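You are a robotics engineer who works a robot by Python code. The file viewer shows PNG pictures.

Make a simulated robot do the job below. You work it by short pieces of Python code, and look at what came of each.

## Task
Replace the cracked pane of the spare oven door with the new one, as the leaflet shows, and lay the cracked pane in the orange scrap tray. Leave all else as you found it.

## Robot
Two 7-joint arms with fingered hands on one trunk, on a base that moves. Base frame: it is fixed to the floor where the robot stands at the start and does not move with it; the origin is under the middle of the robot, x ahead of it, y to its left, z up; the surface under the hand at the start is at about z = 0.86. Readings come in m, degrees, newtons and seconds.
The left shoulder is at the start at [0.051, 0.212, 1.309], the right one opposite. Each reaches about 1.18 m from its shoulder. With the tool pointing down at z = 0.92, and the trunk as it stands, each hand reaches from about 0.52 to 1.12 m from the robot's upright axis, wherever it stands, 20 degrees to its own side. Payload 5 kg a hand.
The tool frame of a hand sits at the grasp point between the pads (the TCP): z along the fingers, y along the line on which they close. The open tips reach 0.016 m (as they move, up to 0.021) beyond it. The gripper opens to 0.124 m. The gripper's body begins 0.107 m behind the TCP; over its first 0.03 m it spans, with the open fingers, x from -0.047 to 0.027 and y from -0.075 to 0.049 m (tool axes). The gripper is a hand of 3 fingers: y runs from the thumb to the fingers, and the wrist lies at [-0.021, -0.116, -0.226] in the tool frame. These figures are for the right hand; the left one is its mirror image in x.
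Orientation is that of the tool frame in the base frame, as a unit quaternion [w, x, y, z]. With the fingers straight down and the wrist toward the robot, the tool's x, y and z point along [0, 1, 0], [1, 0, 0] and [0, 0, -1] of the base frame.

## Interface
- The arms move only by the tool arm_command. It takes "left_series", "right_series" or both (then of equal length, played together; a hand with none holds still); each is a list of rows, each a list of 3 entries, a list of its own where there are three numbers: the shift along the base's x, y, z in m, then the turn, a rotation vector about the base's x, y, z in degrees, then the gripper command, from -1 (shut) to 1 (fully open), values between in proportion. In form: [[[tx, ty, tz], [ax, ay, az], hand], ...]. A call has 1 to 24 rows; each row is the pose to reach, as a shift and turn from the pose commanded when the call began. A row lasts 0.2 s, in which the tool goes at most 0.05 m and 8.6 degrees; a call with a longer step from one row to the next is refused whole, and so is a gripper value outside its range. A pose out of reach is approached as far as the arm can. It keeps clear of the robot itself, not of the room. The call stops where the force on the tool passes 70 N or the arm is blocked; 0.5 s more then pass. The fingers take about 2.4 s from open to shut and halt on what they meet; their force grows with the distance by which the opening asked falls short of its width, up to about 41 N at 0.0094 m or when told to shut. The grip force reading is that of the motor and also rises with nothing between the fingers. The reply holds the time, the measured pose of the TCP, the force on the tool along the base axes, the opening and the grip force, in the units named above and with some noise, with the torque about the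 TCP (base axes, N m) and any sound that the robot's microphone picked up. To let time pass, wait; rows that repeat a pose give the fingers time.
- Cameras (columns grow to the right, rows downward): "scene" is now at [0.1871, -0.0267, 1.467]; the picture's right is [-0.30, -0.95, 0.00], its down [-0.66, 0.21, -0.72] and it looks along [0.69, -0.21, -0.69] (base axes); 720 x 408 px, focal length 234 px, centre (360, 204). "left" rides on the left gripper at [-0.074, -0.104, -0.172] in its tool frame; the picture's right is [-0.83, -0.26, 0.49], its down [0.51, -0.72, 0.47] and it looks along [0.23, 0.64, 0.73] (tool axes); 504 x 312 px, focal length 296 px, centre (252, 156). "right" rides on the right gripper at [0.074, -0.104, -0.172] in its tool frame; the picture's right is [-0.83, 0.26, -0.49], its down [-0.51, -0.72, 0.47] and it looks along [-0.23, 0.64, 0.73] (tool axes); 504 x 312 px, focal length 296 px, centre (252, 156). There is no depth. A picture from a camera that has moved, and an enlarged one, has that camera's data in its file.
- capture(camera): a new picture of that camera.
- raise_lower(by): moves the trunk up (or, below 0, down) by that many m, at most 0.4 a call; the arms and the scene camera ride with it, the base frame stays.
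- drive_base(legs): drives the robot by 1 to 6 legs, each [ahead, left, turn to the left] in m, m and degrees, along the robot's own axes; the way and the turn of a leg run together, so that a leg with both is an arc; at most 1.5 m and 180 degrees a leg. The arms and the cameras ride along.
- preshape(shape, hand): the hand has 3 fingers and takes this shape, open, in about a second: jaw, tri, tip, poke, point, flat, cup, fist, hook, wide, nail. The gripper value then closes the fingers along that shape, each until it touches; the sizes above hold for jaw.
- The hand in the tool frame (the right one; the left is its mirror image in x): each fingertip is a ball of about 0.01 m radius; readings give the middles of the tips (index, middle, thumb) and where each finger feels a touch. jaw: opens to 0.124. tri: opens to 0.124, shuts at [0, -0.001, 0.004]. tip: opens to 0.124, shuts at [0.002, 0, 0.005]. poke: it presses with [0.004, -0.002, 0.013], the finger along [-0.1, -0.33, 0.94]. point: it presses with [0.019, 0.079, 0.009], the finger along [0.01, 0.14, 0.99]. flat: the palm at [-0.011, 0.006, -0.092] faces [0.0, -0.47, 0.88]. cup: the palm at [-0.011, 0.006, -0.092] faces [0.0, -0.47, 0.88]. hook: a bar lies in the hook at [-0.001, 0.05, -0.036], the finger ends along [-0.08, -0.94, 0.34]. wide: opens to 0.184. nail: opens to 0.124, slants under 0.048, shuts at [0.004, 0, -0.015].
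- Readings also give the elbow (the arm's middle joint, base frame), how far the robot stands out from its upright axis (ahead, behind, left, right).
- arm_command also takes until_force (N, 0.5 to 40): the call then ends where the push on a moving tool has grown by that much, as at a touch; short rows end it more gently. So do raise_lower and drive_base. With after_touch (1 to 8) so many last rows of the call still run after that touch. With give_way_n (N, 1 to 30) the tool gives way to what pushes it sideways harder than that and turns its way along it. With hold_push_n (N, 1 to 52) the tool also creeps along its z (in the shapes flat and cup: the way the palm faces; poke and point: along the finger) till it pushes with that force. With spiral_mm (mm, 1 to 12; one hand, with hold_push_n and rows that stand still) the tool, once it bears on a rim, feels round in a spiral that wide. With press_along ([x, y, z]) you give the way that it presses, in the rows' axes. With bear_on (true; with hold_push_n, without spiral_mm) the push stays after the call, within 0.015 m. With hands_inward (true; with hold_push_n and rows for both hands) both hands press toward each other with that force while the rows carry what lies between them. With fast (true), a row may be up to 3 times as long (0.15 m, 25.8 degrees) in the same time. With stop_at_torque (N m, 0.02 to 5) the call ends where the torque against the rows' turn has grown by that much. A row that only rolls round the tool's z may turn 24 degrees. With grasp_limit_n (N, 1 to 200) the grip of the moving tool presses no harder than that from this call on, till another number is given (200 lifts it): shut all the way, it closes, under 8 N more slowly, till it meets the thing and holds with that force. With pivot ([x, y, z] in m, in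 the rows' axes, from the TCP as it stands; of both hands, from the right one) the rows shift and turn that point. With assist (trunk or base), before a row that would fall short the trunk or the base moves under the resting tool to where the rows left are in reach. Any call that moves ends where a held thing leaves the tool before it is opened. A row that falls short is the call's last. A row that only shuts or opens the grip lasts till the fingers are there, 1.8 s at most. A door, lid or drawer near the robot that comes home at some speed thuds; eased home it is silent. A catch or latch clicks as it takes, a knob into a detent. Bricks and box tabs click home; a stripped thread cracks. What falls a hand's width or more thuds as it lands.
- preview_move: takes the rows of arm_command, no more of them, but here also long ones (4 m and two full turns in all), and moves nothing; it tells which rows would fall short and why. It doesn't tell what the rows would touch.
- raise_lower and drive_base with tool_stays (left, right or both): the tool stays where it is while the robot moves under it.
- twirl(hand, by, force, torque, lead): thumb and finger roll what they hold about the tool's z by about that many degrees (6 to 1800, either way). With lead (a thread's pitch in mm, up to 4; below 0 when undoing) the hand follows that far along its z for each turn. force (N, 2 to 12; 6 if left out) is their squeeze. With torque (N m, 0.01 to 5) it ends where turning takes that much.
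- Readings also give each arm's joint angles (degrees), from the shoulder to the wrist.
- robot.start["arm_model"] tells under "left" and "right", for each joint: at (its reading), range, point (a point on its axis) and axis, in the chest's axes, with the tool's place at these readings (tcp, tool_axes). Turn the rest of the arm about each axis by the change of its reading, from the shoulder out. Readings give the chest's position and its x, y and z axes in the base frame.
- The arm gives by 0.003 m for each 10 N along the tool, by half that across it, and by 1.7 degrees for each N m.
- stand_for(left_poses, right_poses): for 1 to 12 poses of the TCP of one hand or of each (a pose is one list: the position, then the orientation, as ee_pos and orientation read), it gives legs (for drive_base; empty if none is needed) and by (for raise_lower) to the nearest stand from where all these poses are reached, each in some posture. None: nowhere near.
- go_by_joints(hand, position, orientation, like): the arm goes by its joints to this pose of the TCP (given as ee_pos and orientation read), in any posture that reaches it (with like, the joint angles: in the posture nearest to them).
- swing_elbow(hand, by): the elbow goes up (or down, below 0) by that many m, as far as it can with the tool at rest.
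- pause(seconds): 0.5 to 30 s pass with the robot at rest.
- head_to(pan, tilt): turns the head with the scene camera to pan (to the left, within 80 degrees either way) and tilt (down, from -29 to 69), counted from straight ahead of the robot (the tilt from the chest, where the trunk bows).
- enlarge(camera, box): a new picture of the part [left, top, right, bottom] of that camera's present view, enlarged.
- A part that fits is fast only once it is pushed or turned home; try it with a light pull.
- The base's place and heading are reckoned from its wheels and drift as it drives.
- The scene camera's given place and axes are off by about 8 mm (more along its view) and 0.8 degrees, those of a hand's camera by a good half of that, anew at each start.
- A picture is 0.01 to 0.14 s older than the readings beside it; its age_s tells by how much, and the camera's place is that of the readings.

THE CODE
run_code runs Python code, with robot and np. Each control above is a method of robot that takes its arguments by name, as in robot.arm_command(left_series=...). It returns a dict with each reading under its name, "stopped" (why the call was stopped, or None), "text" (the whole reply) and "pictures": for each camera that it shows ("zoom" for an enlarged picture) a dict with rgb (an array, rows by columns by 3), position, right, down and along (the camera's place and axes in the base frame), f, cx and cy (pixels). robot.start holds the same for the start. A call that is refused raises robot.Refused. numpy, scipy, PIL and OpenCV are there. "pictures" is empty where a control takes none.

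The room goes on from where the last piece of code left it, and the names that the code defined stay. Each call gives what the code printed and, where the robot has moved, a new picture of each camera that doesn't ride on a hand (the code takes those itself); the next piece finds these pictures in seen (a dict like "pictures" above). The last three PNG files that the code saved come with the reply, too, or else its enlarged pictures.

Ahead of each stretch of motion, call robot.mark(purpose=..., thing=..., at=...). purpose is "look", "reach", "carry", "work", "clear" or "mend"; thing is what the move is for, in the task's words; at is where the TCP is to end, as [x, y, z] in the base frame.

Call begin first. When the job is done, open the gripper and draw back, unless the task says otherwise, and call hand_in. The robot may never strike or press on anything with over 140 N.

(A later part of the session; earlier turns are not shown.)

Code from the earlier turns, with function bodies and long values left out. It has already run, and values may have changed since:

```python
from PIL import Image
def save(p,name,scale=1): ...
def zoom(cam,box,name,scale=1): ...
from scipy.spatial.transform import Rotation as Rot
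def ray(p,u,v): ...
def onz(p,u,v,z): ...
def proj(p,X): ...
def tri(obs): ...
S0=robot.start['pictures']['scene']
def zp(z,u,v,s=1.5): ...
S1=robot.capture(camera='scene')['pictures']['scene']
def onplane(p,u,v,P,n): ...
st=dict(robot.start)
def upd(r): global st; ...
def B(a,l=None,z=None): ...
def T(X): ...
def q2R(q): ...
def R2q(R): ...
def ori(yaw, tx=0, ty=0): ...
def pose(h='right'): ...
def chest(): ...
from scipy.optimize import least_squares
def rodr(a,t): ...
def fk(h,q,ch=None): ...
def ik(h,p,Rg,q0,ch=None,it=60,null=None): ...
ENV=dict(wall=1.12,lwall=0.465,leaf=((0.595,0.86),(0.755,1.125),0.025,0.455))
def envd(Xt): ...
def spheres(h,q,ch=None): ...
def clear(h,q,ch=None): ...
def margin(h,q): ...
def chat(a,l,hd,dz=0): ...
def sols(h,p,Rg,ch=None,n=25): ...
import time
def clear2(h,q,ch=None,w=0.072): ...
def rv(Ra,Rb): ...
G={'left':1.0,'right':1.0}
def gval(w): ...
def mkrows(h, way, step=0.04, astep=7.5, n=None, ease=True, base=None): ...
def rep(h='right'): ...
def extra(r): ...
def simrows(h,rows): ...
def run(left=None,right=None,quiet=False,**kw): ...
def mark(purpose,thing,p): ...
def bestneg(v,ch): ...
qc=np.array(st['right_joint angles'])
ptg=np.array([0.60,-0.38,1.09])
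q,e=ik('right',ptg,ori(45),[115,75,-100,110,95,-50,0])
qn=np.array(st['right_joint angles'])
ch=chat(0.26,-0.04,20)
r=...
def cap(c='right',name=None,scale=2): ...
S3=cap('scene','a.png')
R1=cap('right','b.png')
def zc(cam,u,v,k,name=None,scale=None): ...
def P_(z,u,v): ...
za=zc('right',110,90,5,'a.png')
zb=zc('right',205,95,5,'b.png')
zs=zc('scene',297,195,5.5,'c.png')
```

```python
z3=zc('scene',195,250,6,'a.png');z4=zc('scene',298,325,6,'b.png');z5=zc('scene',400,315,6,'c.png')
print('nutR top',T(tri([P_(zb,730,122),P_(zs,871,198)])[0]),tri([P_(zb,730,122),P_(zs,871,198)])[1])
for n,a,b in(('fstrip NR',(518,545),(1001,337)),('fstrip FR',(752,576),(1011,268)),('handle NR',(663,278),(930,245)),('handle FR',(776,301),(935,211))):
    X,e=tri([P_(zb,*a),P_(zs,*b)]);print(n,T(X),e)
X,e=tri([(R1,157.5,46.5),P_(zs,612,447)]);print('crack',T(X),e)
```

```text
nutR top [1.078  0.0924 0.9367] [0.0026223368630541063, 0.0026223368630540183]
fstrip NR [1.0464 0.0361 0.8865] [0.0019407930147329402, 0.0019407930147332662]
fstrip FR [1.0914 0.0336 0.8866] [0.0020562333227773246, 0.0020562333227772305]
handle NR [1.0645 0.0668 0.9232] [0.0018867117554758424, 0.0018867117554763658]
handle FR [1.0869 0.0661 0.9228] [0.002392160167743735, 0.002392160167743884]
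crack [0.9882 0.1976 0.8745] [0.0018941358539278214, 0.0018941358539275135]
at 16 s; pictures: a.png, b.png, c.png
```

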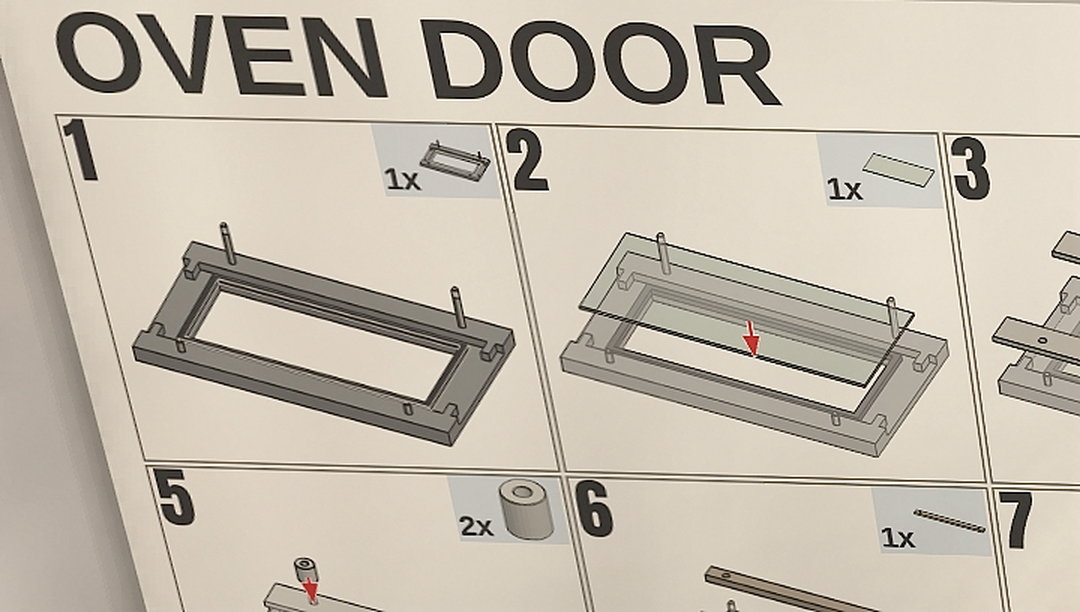

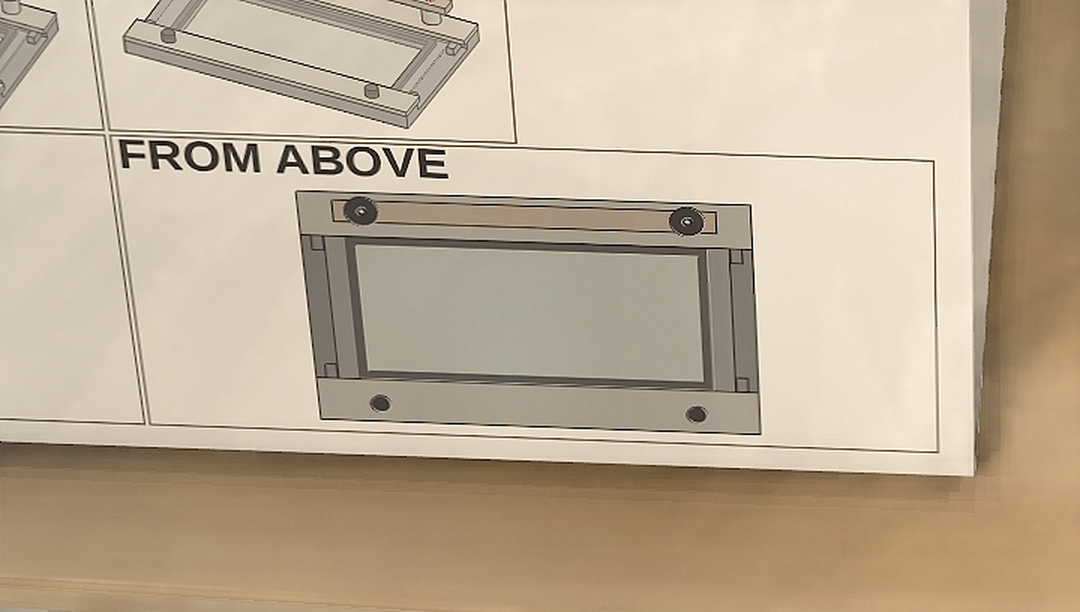

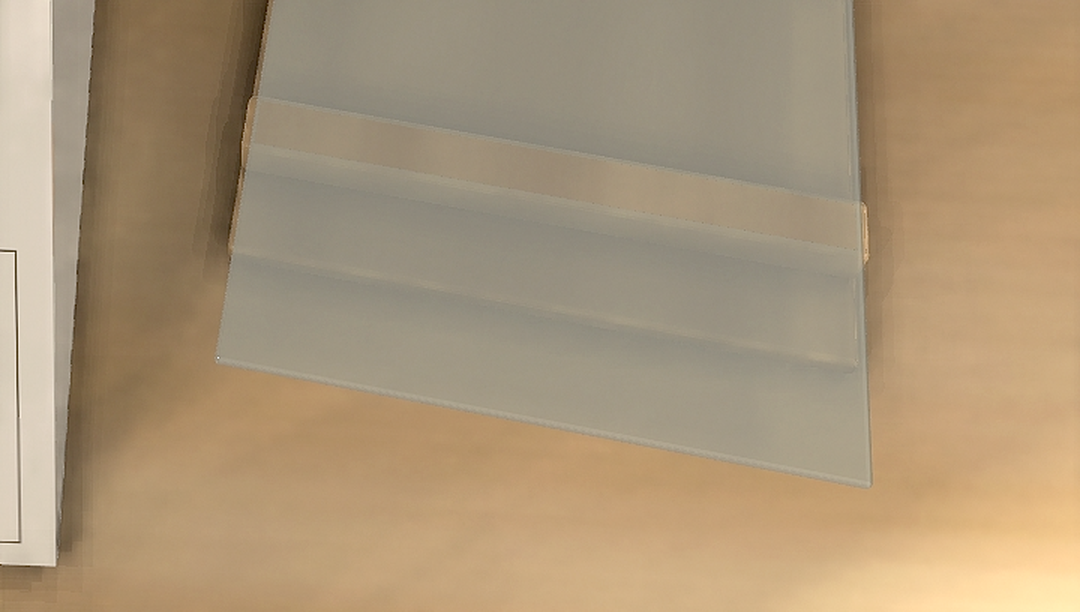

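```python
mark('reach','right knurled nut',pose()[0])
r=upd(robot.preshape(shape='tip',hand='right'));G['right']=1.0;rep();print(st['right_fingertips']);extra(r)
zh=zc('scene',470,130,4,'a.png')
R2=cap('right','b.png')
print('bracket',T(tri([(S0,360+318/3,43/3),(S1,635,204),(S3,585.5,25)])[0]),tri([(S0,360+318/3,43/3),(S1,635,204),(S3,585.5,25)])[1])
print('bracketL',T(tri([(S0,600/3,68/3),(S1,368,191),(S3,222,26.5)])[0]))
print('back edge',[T(onz(R1,u/2,v/2,0.86)) for u,v in((480,285),(530,490))],[T(onz(*P_(zb,u,v),0.86)) for u,v in((757,340),(828,620))])
zw=zc('right',255,200,5,'c.png')
```

```text
right t 17.3 T [ 0.9496 -0.1984  1.0906] yaw 55.31 z [ 0.001  0.004 -1.   ] F [ 0.1  0.  -0.1] M [0.01 0.02 0.  ] w 0.1191 gf 0.0 q [109.4, 84.2, -89.6, 118.4, 91.5, -53.2, -2.2] clr (0.082, 'fore', 'shelf') stop None
[[0.0005, 0.0697, 0.0025], [-0.0127, -0.0047, -0.0522], [0.0001, -0.0726, 0.0027]]
bracket [ 1.0372 -0.4465  1.3904] [0.004447992072850221, 0.007724441120899584, 0.0033818892584076576]
bracketL [1.1032 0.334  1.3761]
back edge [array([1.1172, 0.005 , 0.86  ]), array([ 1.1101, -0.1841,  0.86  ])] [array([1.124 , 0.1093, 0.86  ]), array([1.1219, 0.0422, 0.86  ])]
at 17 s; pictures: scene, a.png, b.png, c.png
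```

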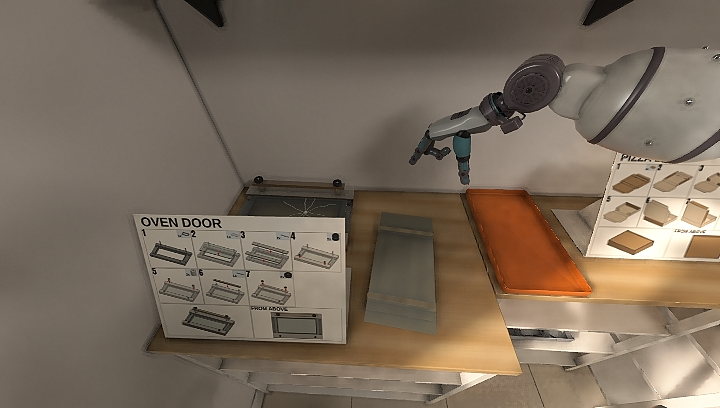

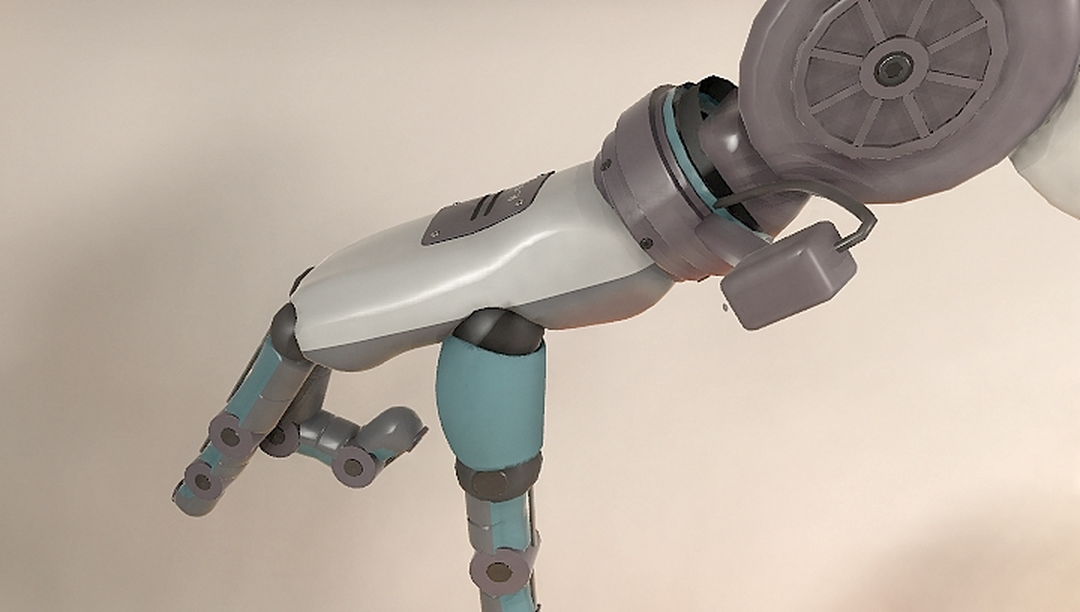

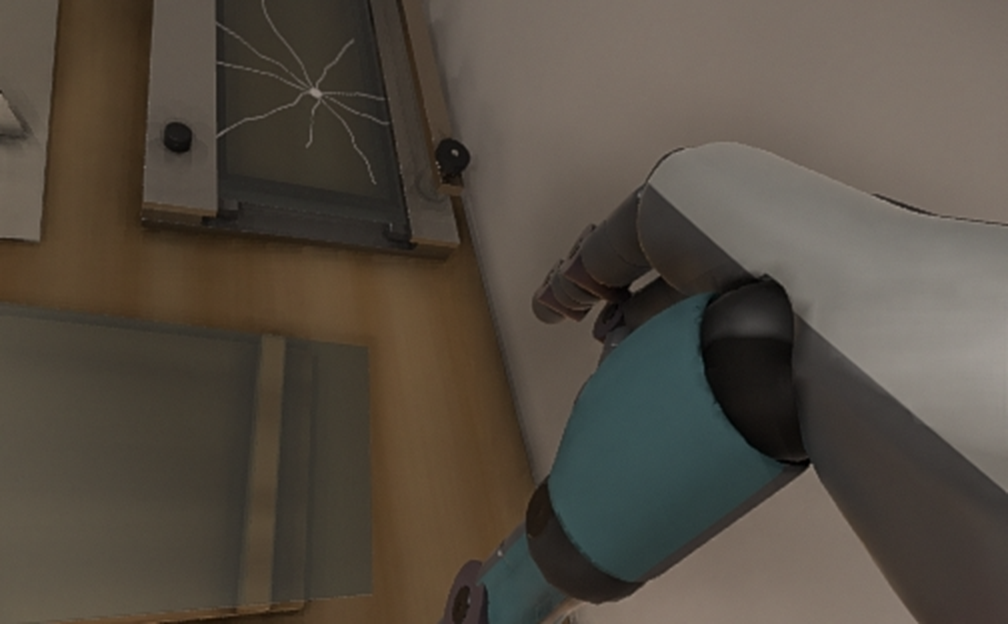

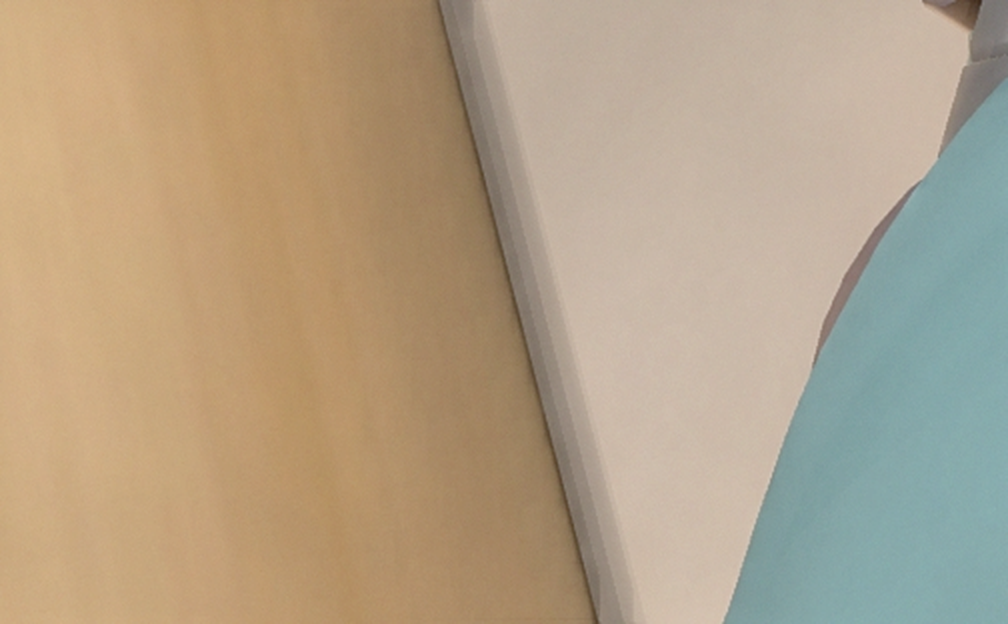

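```python
print('leaf top',[T(onz(*P_(zs,936,493),z)) for z in(1.1,1.12,1.14)],[T(onz(S3,133.5,214,z)) for z in(1.1,1.12,1.14)])
print('leaf bottom',T(onz(S3,346,343,0.86)),T(onz(S3,165,336,0.86)))
tp=B(1.0,0.07,1.03)
rr=mkrows('right',[(tp,ori(65),gval(0.048))])
print(len(rr),simrows('right',rr));pv=robot.preview_move(right_series=rr)['text'];print(pv)
if 'every row' in pv:
    mark('reach','right knurled nut',tp)
    run(right=rr);print(st['right_fingertips'],T(st['right_elbow']))
    R3=cap('right','b.png');S4=cap('scene')
    u,v=proj(S4,pose()[0]+[0,0,0.06]);zh=zc('scene',u,v,4,'a.png')
```

```text
leaf top [array([0.7675, 0.0364, 1.1   ]), array([0.7497, 0.0343, 1.12  ]), array([0.732 , 0.0322, 1.14  ])] [array([0.7673, 0.4903, 1.1   ]), array([0.7495, 0.4636, 1.12  ]), array([0.7318, 0.4369, 1.14  ])]
leaf bottom [0.5941 0.0331 0.86  ] [0.5987 0.4602 0.86  ]
8 (((0.071, 'wrist', 'wall'), 40, np.float64(0.0)), 26, np.float64(0.0), array([106.,  52., -92., 104.,  82., -49.,   8.]))
every row is in reach
right fingertips at the last pose, as now bent (base frame): [[1.037, -0.03, 1.026], [1.006, -0.1, 1.081], [0.957, -0.148, 1.028]]
right t 19.4 T [0.9991 0.0685 1.0288] yaw 65.13 z [-0.003 -0.01  -1.   ] F [-0.7 -0.2 -0.7] M [ 0.01  0.   -0.04] w 0.0496 gf 0.0 q [105.3, 51.8, -91.8, 103.6, 81.6, -49.5, 8.1] clr (0.072, 'wrist', 'wall') stop None
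  extra {"right joints allow a turn about the tool's z of": [160.0, -170.0]}
[[-0.0002, 0.035, 0.0046], [-0.0127, -0.0036, -0.0564], [-0.0008, -0.0355, 0.0037]] [ 0.797  -0.4512  1.2901]
at 19 s; pictures: scene, b.png, a.png
```

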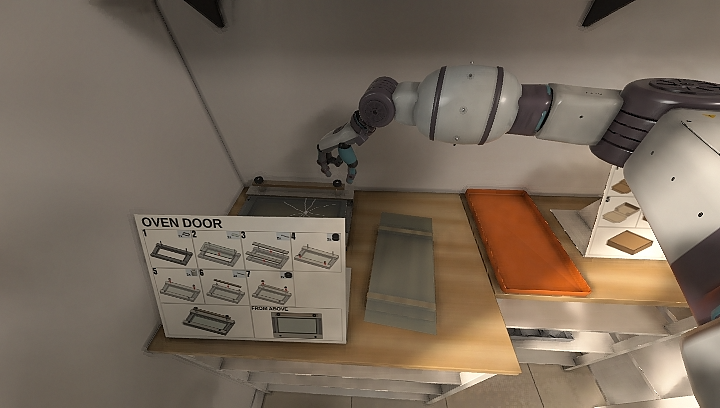

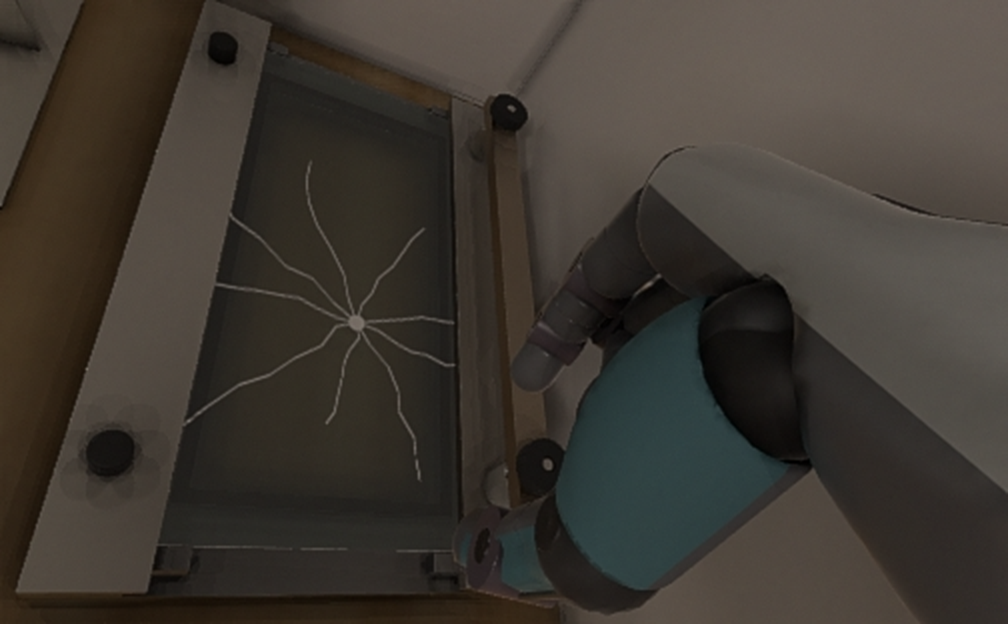

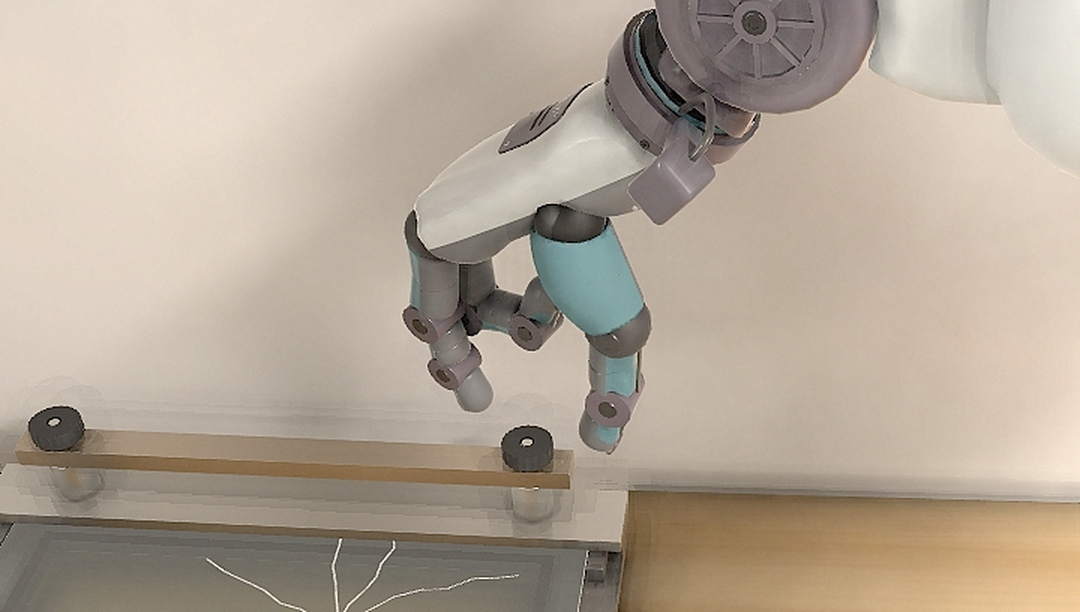

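```python
import cv2
def hires(cam='right',k=4,reg=None):
    W,H=(720,408) if cam=='scene' else (504,312)
    w,h=W//k,H//k;im=np.zeros((H*k,W*k,3),np.uint8);last=None
    for j in range(k):
        for i in range(k):
            if reg is not None and (i*w>=reg[2] or (i+1)*w<=reg[0] or j*h>=reg[3] or (j+1)*h<=reg[1]): continue
            z=robot.enlarge(camera=cam,box=[i*w,j*h,(i+1)*w,(j+1)*h])['pictures']['zoom']
            im[j*H:(j+1)*H,i*W:(i+1)*W]=z['rgb'];last=(z,i,j)
    z,i,j=last
    p=dict(z);p['rgb']=im;p['cx']=z['cx']+i*W;p['cy']=z['cy']+j*H;p['k']=k;p['cam']=cam;p['tool']=pose()
    return p
def bright(im,g=0.65):
    im=np.asarray(im).astype(float);x=255*(im/255)**g;x*=min(2.0,245/max(np.percentile(x,99.5),1));return np.clip(x,0,255).astype(np.uint8)
def crops(p,cs,name,half=100,out=400,cols=3,marks=None):
    # cs: list of (u,v) centres in p's pixels; ticks are labelled in p's pixels
    tiles=[];s=out/(2*half)
    for (u,v) in cs:
        u0,v0=int(round(u))-half,int(round(v))-half
        im=np.array(Image.fromarray(p['rgb']).crop((u0,v0,u0+2*half,v0+2*half)))
        t=cv2.resize(bright(im),(out,out),interpolation=cv2.INTER_CUBIC)
        stp=50 if half>60 else 20
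        if half>200: stp=100
        for x in range((u0//stp+1)*stp,u0+2*half,stp):
            X=int((x-u0)*s);cv2.line(t,(X,0),(X,8),(255,255,0),1);cv2.putText(t,str(x),(X-14,20),0,0.36,(255,255,0),1)
        for y in range((v0//stp+1)*stp,v0+2*half,stp):
            Y=int((y-v0)*s);cv2.line(t,(0,Y),(8,Y),(255,255,0),1);cv2.putText(t,str(y),(10,Y+4),0,0.36,(255,255,0),1)
        for m in (marks or []):
            X,Y=int((m[0]-u0)*s),int((m[1]-v0)*s)
            if 0<=X<out and 0<=Y<out: cv2.drawMarker(t,(X,Y),(255,0,0),cv2.MARKER_CROSS,7,1)
        cv2.rectangle(t,(0,0),(out-1,out-1),(0,0,0),1);tiles.append(t)
    while len(tiles)%cols: tiles.append(np.zeros((out,out,3),np.uint8))
    Image.fromarray(np.vstack([np.hstack(tiles[i:i+cols]) for i in range(0,len(tiles),cols)])).save(name)
    print(name,'origins',[(int(round(u))-half,int(round(v))-half) for u,v in cs],'scale',s)
t0=time.time();H1=hires('right',4,[0,0,300,312]);print(time.time()-t0,H1['f'],H1['cx'],H1['cy'])
Image.fromarray(bright(H1['rgb'][:,:1300])).save('a.png')
crops(H1,[(222,904),(446,96),(1094,930),(1020,220),(714,646),(1066,740)],'b.png')
crops(H1,[(60,1170),(330,1130),(880,1130),(450,40),(560,90),(900,210)],'c.png')
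```

```text
4.991944313049316 1185.6 1008.0 624.0
b.png origins [(122, 804), (346, -4), (994, 830), (920, 120), (614, 546), (966, 640)] scale 2.0
c.png origins [(-40, 1070), (230, 1030), (780, 1030), (350, -60), (460, -10), (800, 110)] scale 2.0
at 19 s; pictures: a.png, b.png, c.png
```

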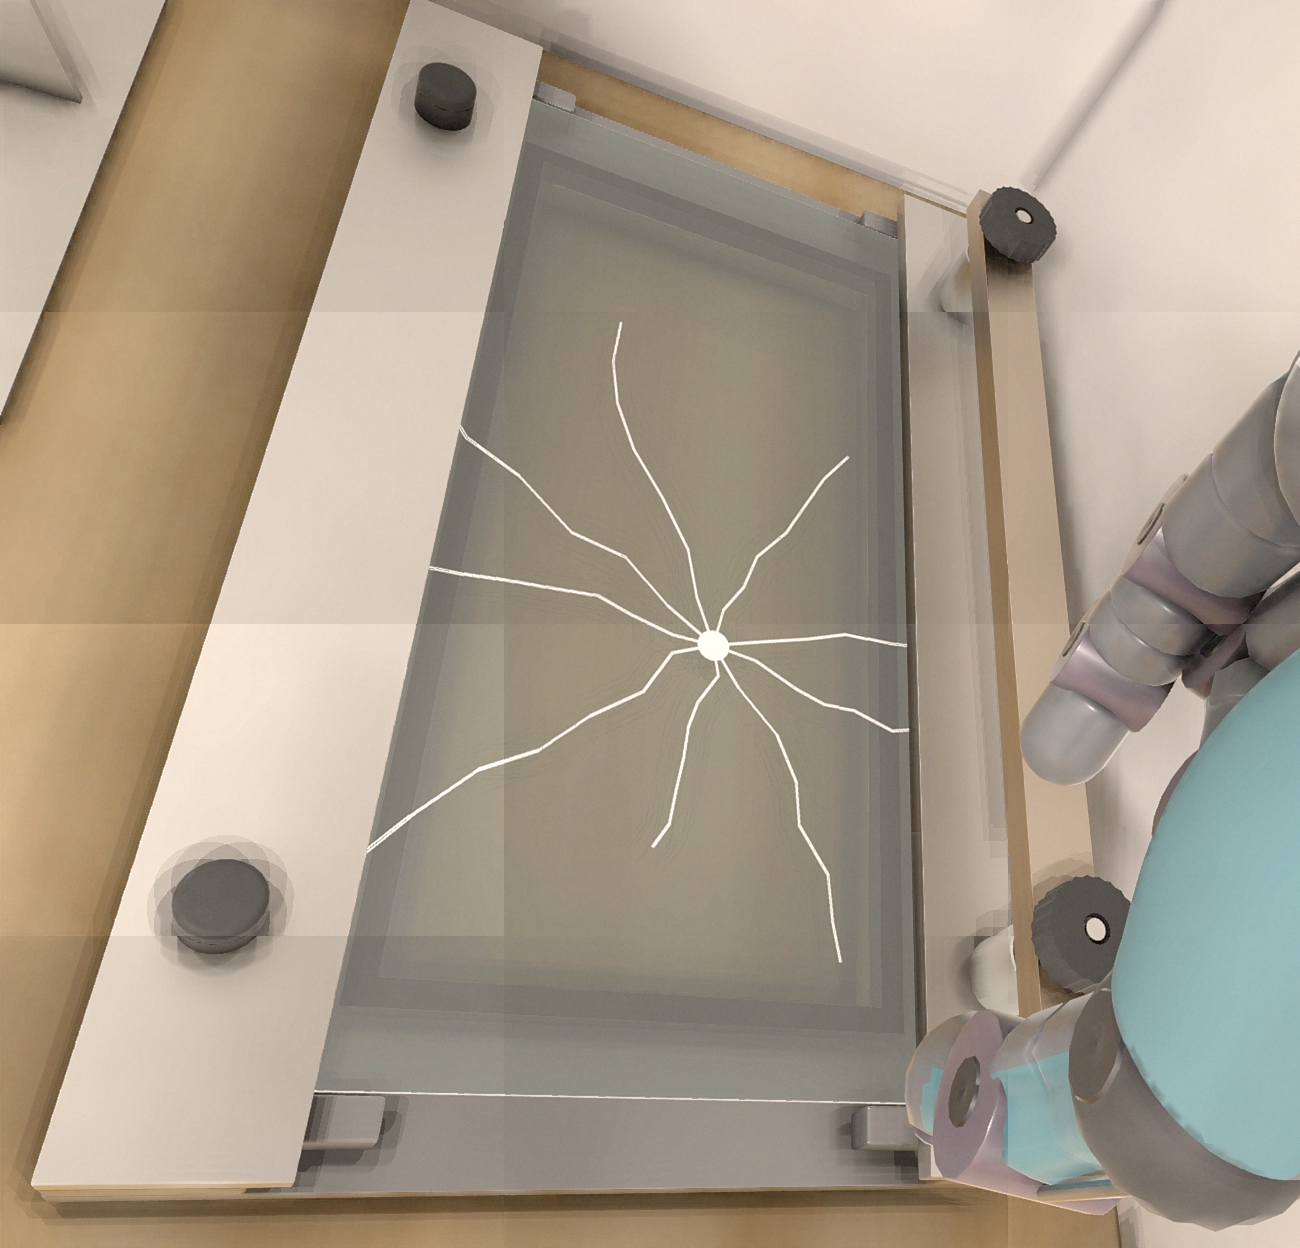

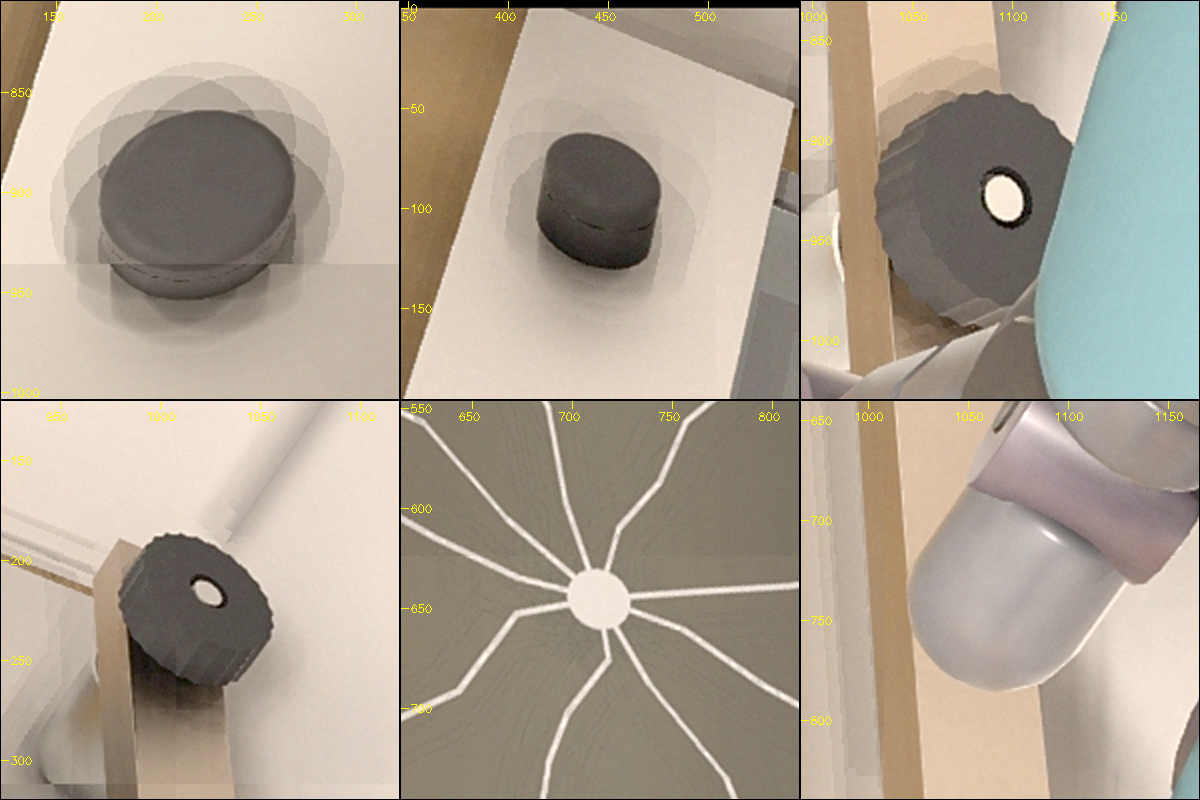

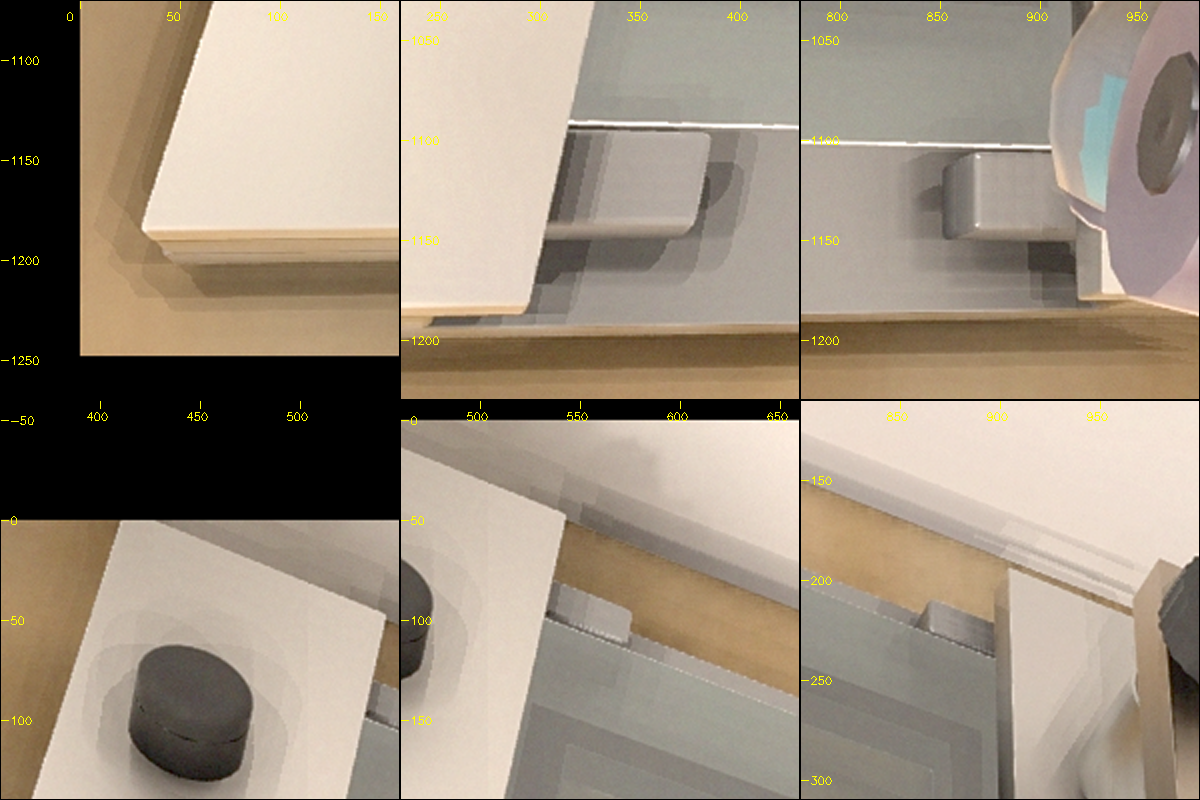

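```python
TOOL_R1=(np.array(B(0.9491,-0.1981,1.0894)),ori(55.31))
CAMP=np.array([0.074,-0.104,-0.172])
def camR(p): return Rot.from_matrix(np.array([p['right'],p['down'],p['along']]).T).as_matrix()
Rtc=H1['tool'][1].T@camR(H1);ptc=H1['tool'][1].T@(H1['position']-H1['tool'][0]);print(Rtc,ptc)
CAL={'right':np.zeros(6),'scene':np.zeros(6)}
def iscam(p): return 'scene' if p['rgb'].shape[1]%720==0 else 'right'
def camfix(p,c=None):
    c=CAL[iscam(p)] if c is None else c
    R=camR(p);return np.array(p['position'])+R@c[:3],R@Rot.from_rotvec(c[3:]).as_matrix()
def ray(p,u,v,c=None):
    o,R=camfix(p,c);d=R@np.array([(u-p['cx'])/p['f'],(v-p['cy'])/p['f'],1]);return o,d/np.linalg.norm(d)
def proj(p,X,c=None):
    o,R=camfix(p,c);d=R.T@(np.array(X)-o);return np.array([p['cx']+p['f']*d[0]/d[2],p['cy']+p['f']*d[1]/d[2]])
OBS={'capR':[P_(za,297,68),(H1,221,897)],'nutR':[P_(zb,730,122),(H1,1096,929),P_(zs,871,198),P_(zh,527,441)],'crack':[(R1,157.7,46.5),(H1,713,645),P_(zs,612,447)],
'nsNR':[P_(za,120,415),(H1,32,1185)],'nsFR':[P_(za,489,464),(H1,296,1182)],'fsNR':[P_(zb,518,545),(H1,931,1177),P_(zs,1001,337)],
'nutL':[(H1,1023.5,215.5),P_(zs,220,172),P_(zh,55,422)],'fsNL':[(H1,905,195),P_(zs,116,296)]}
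TIPS=[(H1,1066,740,H1['tool'][0]+H1['tool'][1]@np.array([-0.0002,0.035,0.0046]))]
def resid(p,u,v,X,c):
    o,d=ray(p,u,v,c);return np.cross(X-o,d)
def BA(verbose=True):
    names=list(OBS);X0=np.concatenate([tri(OBS[n])[0] for n in names])
    def f(x):
        c={'right':x[:6],'scene':x[6:12]};r=[x[:3]/0.004,x[3:6]/0.008,x[6:9]/0.008,x[9:12]/0.014]
        for i,n in enumerate(names):
            for p,u,v in OBS[n]: r.append(resid(p,u,v,x[12+3*i:15+3*i],c[iscam(p)])/(0.0005 if iscam(p)=='right' else 0.001))
        for p,u,v,X in TIPS: r.append(resid(p,u,v,X,c[iscam(p)])/0.0005)
        return np.concatenate(r)
    s=least_squares(f,np.r_[CAL['right'],CAL['scene'],X0],x_scale=0.001)
    CAL['right']=s.x[:6];CAL['scene']=s.x[6:12]
    print('cal',CAL['right'][:3]*1000,np.degrees(CAL['right'][3:]),CAL['scene'][:3]*1000,np.degrees(CAL['scene'][3:]),'cost',s.cost)
    LM={n:s.x[12+3*i:15+3*i] for i,n in enumerate(names)}
    if verbose:
        for n in names: print(n,T(LM[n]),[round(1000*float(np.linalg.norm(resid(p,u,v,LM[n],None))),1) for p,u,v in OBS[n]])
        print('tips',[round(1000*float(np.linalg.norm(resid(p,u,v,X,None))),1) for p,u,v,X in TIPS])
    return LM
print('tip proj',proj(H1,TIPS[0][3]))
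ft=[H1['tool'][0]+H1['tool'][1]@np.array(v) for v in st['right_fingertips']]
print([proj(zh,X)*1.5 for X in ft])
TIPS+= [(*P_(zh,476,395),ft[0])]
LM=BA()
print('capL',T(onz(H1,447,87,LM['capR'][2])))
print('back edge',[T(onz(*P_(zw,u,v),0.86)) for u,v in((440,0),(598,622))],[T(onz(*P_(zb,u,v),0.86)) for u,v in((757,340),(828,620))],T(onz(H1,1120,1230,0.86)))
print('left edge',T(onz(H1,545,50,0.86)),T(onz(H1,900,189,0.86)))
tp_,tR_=H1['tool']
for n,(u,v) in dict(pip=(421,323),dip=(445,375),mcp=(418,228),mpip=(470,320)).items():
    print(n,tR_.T@(onplane(*P_(zh,u,v),tp_+tR_@[0.02 if n!='mpip' else -0.005,0,0],tR_[:,0])-tp_))
```

```text
[[-0.8313 -0.5059 -0.2305]
 [ 0.2608 -0.721   0.642 ]
 [-0.4909  0.4735  0.7312]] [ 0.0737 -0.1035 -0.1728]
tip proj [1060.4215  732.3721]
[array([489.1282, 394.3899]), array([558.9506, 300.1366]), array([610.4888, 429.559 ])]
cal [-2.906  -2.649  -4.0117] [-0.1686  0.4506  0.2741] [ 3.289  -3.412   7.0924] [-0.2531  0.1216  0.5413] cost 4.018409671289744
capR [0.8707 0.0979 0.9059] [0.1, 0.1]
nutR [1.0715 0.0851 0.9446] [0.1, 0.2, 0.7, 0.6]
crack [0.9856 0.1899 0.8831] [0.1, 0.1, 0.2]
nsNR [0.8487 0.0442 0.8927] [0.0, 0.0]
nsFR [0.8934 0.0416 0.8926] [0.1, 0.1]
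fsNR [1.0421 0.0318 0.8932] [0.0, 0.2, 0.7]
nutL [1.091  0.3679 0.9413] [0.1, 0.6, 0.5]
fsNL [1.0694 0.4247 0.8882] [0.0, 0.1]
tips [0.2, 0.2]
capL [0.8879 0.3739 0.9059]
back edge [array([ 1.1216, -0.0484,  0.86  ]), array([ 1.117 , -0.1624,  0.86  ])] [array([1.1271, 0.1119, 0.86  ]), array([1.1245, 0.0442, 0.86  ])] [1.1236 0.0147 0.86  ]
left edge [0.9215 0.4718 0.86  ] [1.0835 0.4649 0.86  ]
pip [ 0.02    0.0467 -0.0489]
dip [ 0.02    0.0373 -0.021 ]
mcp [ 0.02    0.0397 -0.1021]
mpip [-0.005   0.0361 -0.0378]
at 19 s; pictures: none, as the robot has not moved
```

```python
crops(H1,[(1100,100)],'a.png',half=120,out=720,cols=1)
zk=zc('scene',232,165,6,'b.png')
HS=hires('scene',4,[180,0,720,408])
Image.fromarray(bright(HS['rgb'][650:1500,1350:2500])).save('c.png')
```

```text
a.png origins [(980, -20)] scale 3.0
at 19 s; pictures: a.png, b.png, c.png
```

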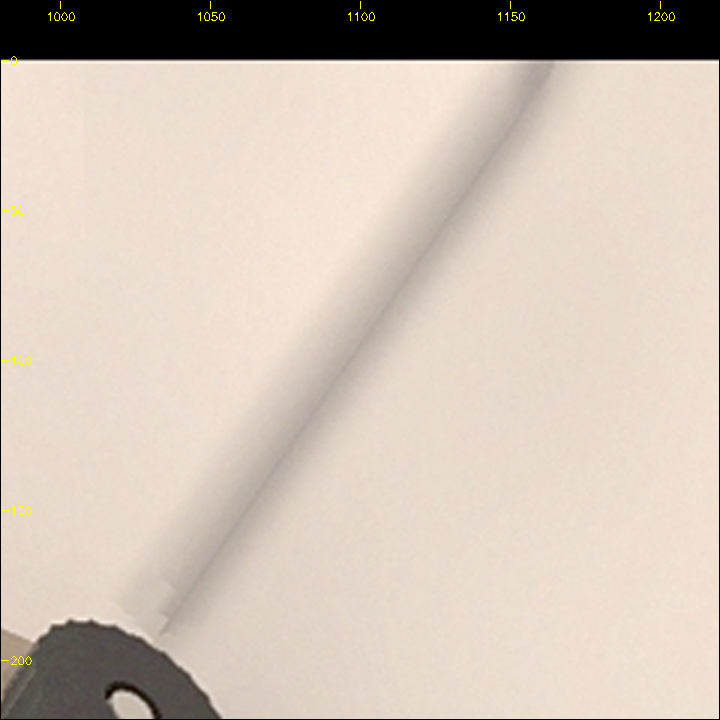

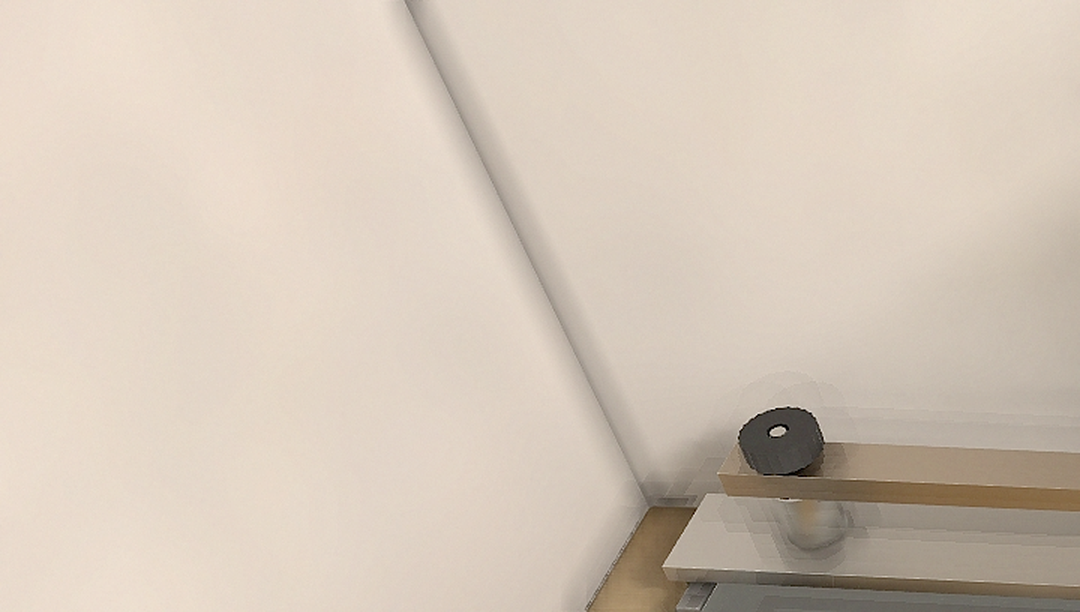

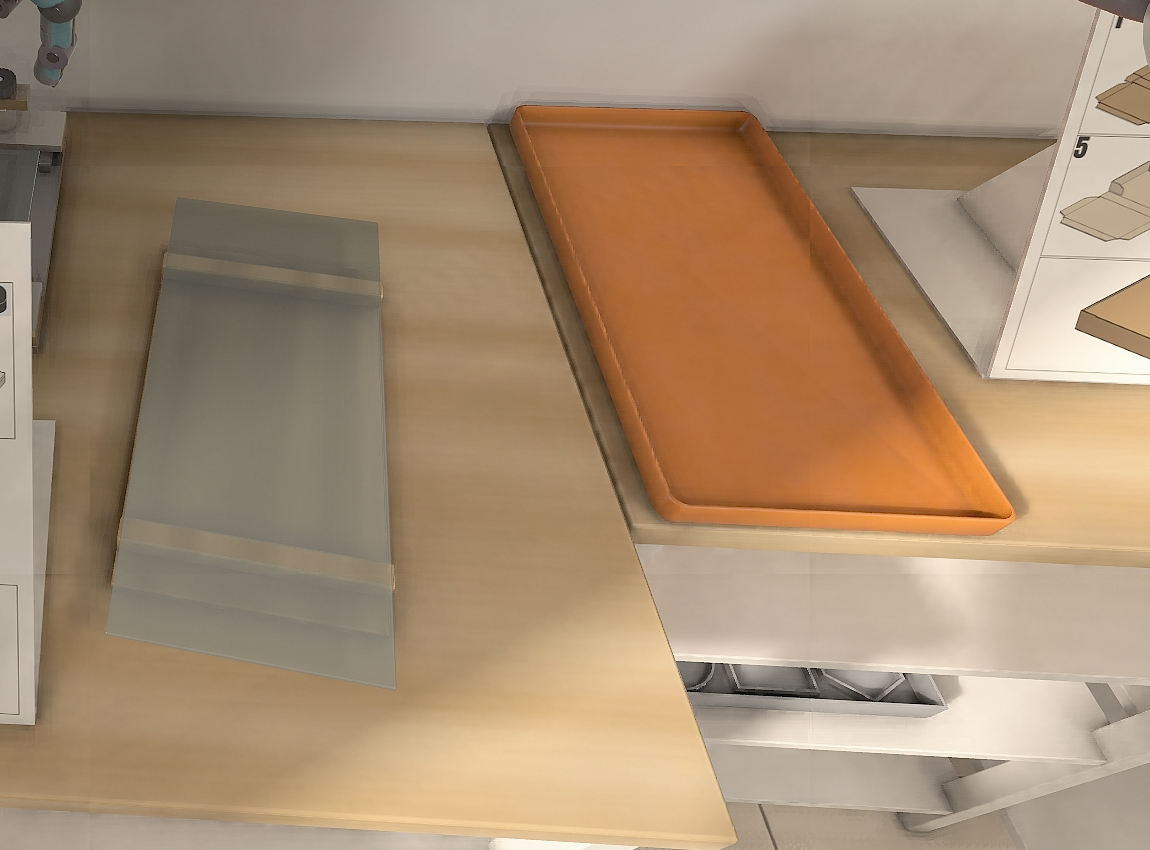

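```python
def plane2(p,a,b):
    o,d1=ray(p,*a);_,d2=ray(p,*b);n=np.cross(d1,d2);n/=np.linalg.norm(n);return o,n
o1,n1=plane2(H1,(1160,3),(1037,187));o2,n2=plane2(zk,(405/1.5,0),(643/1.5,495/1.5))
for z in(0.9,1.0): print('corner',T([*np.linalg.solve([n1[:2],n2[:2]],[n1@o1-n1[2]*z,n2@o2-n2[2]*z]),z]),n1[2],n2[2])
print('table corner',T(onz(*P_(zk,649,506),0.862)))
def hs(u,v,z): return T(onz(HS,1350+u,650+v,z))
for n,(u,v,z) in dict(tBR=(486,124,.862),tFR=(738,840,.862),tFL=(0,797,.862),tB=(70,111,.862),pBL=(177,198,.88),pBR=(378,222,.88),pFL=(106,633,.88),pFR=(396,688,.88),trBL=(517,106,.88),trBR=(752,111,.88),trFL=(668,503,.88),trFR=(1016,516,.88),plate=(55,420,.866)).items(): print(n,hs(u,v,z))
X,e=tri([(HS,1350+378,650+222),(R1,372/2,596/2)]);print('pBR',T(X),e)
X,e=tri([(HS,1350+177,650+198),(R1,369/2,346/2)]);print('pBL',T(X),e)
```

```text
corner [1.1478 0.4727 0.9   ] -0.014822192780088507 -0.005617564199794738
corner [1.1457 0.4719 1.    ] -0.014822192780088507 -0.005617564199794738
table corner [1.1364 0.4643 0.862 ]
tBR [ 1.1078 -0.3704  0.862 ]
tFR [ 0.547  -0.3459  0.862 ]
tFL [0.5608 0.0476 0.862 ]
tB [1.1226 0.0262 0.862 ]
pBL [ 0.992  -0.0697  0.88  ]
pBR [ 0.9665 -0.2359  0.88  ]
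pFL [ 0.6402 -0.01    0.88  ]
pFR [ 0.6129 -0.1752  0.88  ]
trBL [ 1.1135 -0.3957  0.88  ]
trBR [ 1.1085 -0.6126  0.88  ]
trFL [ 0.7248 -0.3753  0.88  ]
trFR [ 0.7189 -0.5945  0.88  ]
plate [0.7878 0.0268 0.866 ]
pBR [ 0.9567 -0.2303  0.8921] [0.0012338292287701917, 0.0012338292287701806]
pBL [ 0.9851 -0.0677  0.8897] [0.0018204554327273794, 0.0018204554327277062]
at 19 s; pictures: none, as the robot has not moved
```

```python
_envd=envd
def envd(Xt):
    d=_envd(Xt);Xt=np.atleast_2d(Xt);d['wall']=1.128+0.035*Xt[:,1]-Xt[:,0];return d
ENV['leaf']=((0.598,0.86),(0.75,1.125),0.03,0.46)
def go(way,purpose=None,thing=None,step=0.04,astep=7.5,n=None,check=True,hold=0,**kw):
    rows=mkrows('right',way,step=step,astep=astep,n=n)
    rows+= [rows[-1]]*hold
    if check:
        s=simrows('right',rows)
        if s[0][0][0]<(check if check is not True else -0.005) or s[2]>0.002: print('NOT RUN',s);return None
    if purpose:
        last=[w[0] for w in way if w[0] is not None]
        mark(purpose,thing,last[-1] if last else pose()[0])
    r=None
    while rows:
        part,rows=rows[:24],rows[24:]
        r=run(right=part,quiet=bool(rows),**kw)
        if r['stopped']: 
            if rows: rep();extra(r)
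            break
        if rows:
            t0_=np.array(part[-1][0]);Rr=Rot.from_rotvec(np.radians(part[-1][1]))
            rows=[[[float(x) for x in np.array(t)-t0_],[float(x) for x in np.degrees((Rot.from_rotvec(np.radians(a))*Rr.inv()).as_rotvec())],g] for t,a,g in rows]
    return r
def tips():
    p,R=pose();return [p+R@np.array(v) for v in st['right_fingertips']]
def near(X,k=4,half=150,name='a.png',cam='right',marks=None,out=600):
    p0=robot.capture(camera=cam)['pictures'][cam]
    uv=[proj(p0,x) for x in X];m=half/k
    H=hires(cam,k,[min(u for u,v in uv)-m,min(v for u,v in uv)-m,max(u for u,v in uv)+m,max(v for u,v in uv)+m])
    crops(H,[proj(H,x) for x in X],name,half=half,out=out,cols=min(len(X),2 if out>400 else 3),marks=[proj(H,x) for x in (marks if marks is not None else X)])
    return H
nr=LM['nutR']
go([(nr+B(-0.015,0,0.055),ori(65),None),(nr+[0,0,0.028],ori(65),gval(0.046))],'reach','right knurled nut',step=0.025)
H2=near([nr,LM['nutL'],LM['crack'],tips()[0]],marks=[nr,LM['nutL'],LM['crack']]+tips())
zh2=near([nr+[0,0,0.03]],k=6,half=250,name='b.png',cam='scene',marks=[nr]+tips(),out=800)
print(st['right_fingertips'])
```

```text
right t 20.9 T [1.0711 0.0863 0.9731] yaw 65.13 z [-0.003  0.005 -1.   ] F [ 0.8 -0.9  0.4] M [-0.01  0.01 -0.02] w 0.0454 gf 0.1 q [101.4, 45.7, -91.7, 89.3, 86.0, -45.3, -2.4] clr (0.006, 'wrist', 'wall') stop None
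  extra {"right joints allow a turn about the tool's z of": [180.0, -160.0]}
a.png origins [(818, 777), (774, -91), (341, 411), (913, 588)] scale 2.0
b.png origins [(1770, 800)] scale 1.6
[[0.0006, 0.0331, 0.0053], [-0.0137, -0.0045, -0.0573], [0.0, -0.0344, 0.0042]]
at 21 s; pictures: scene, a.png, b.png
```

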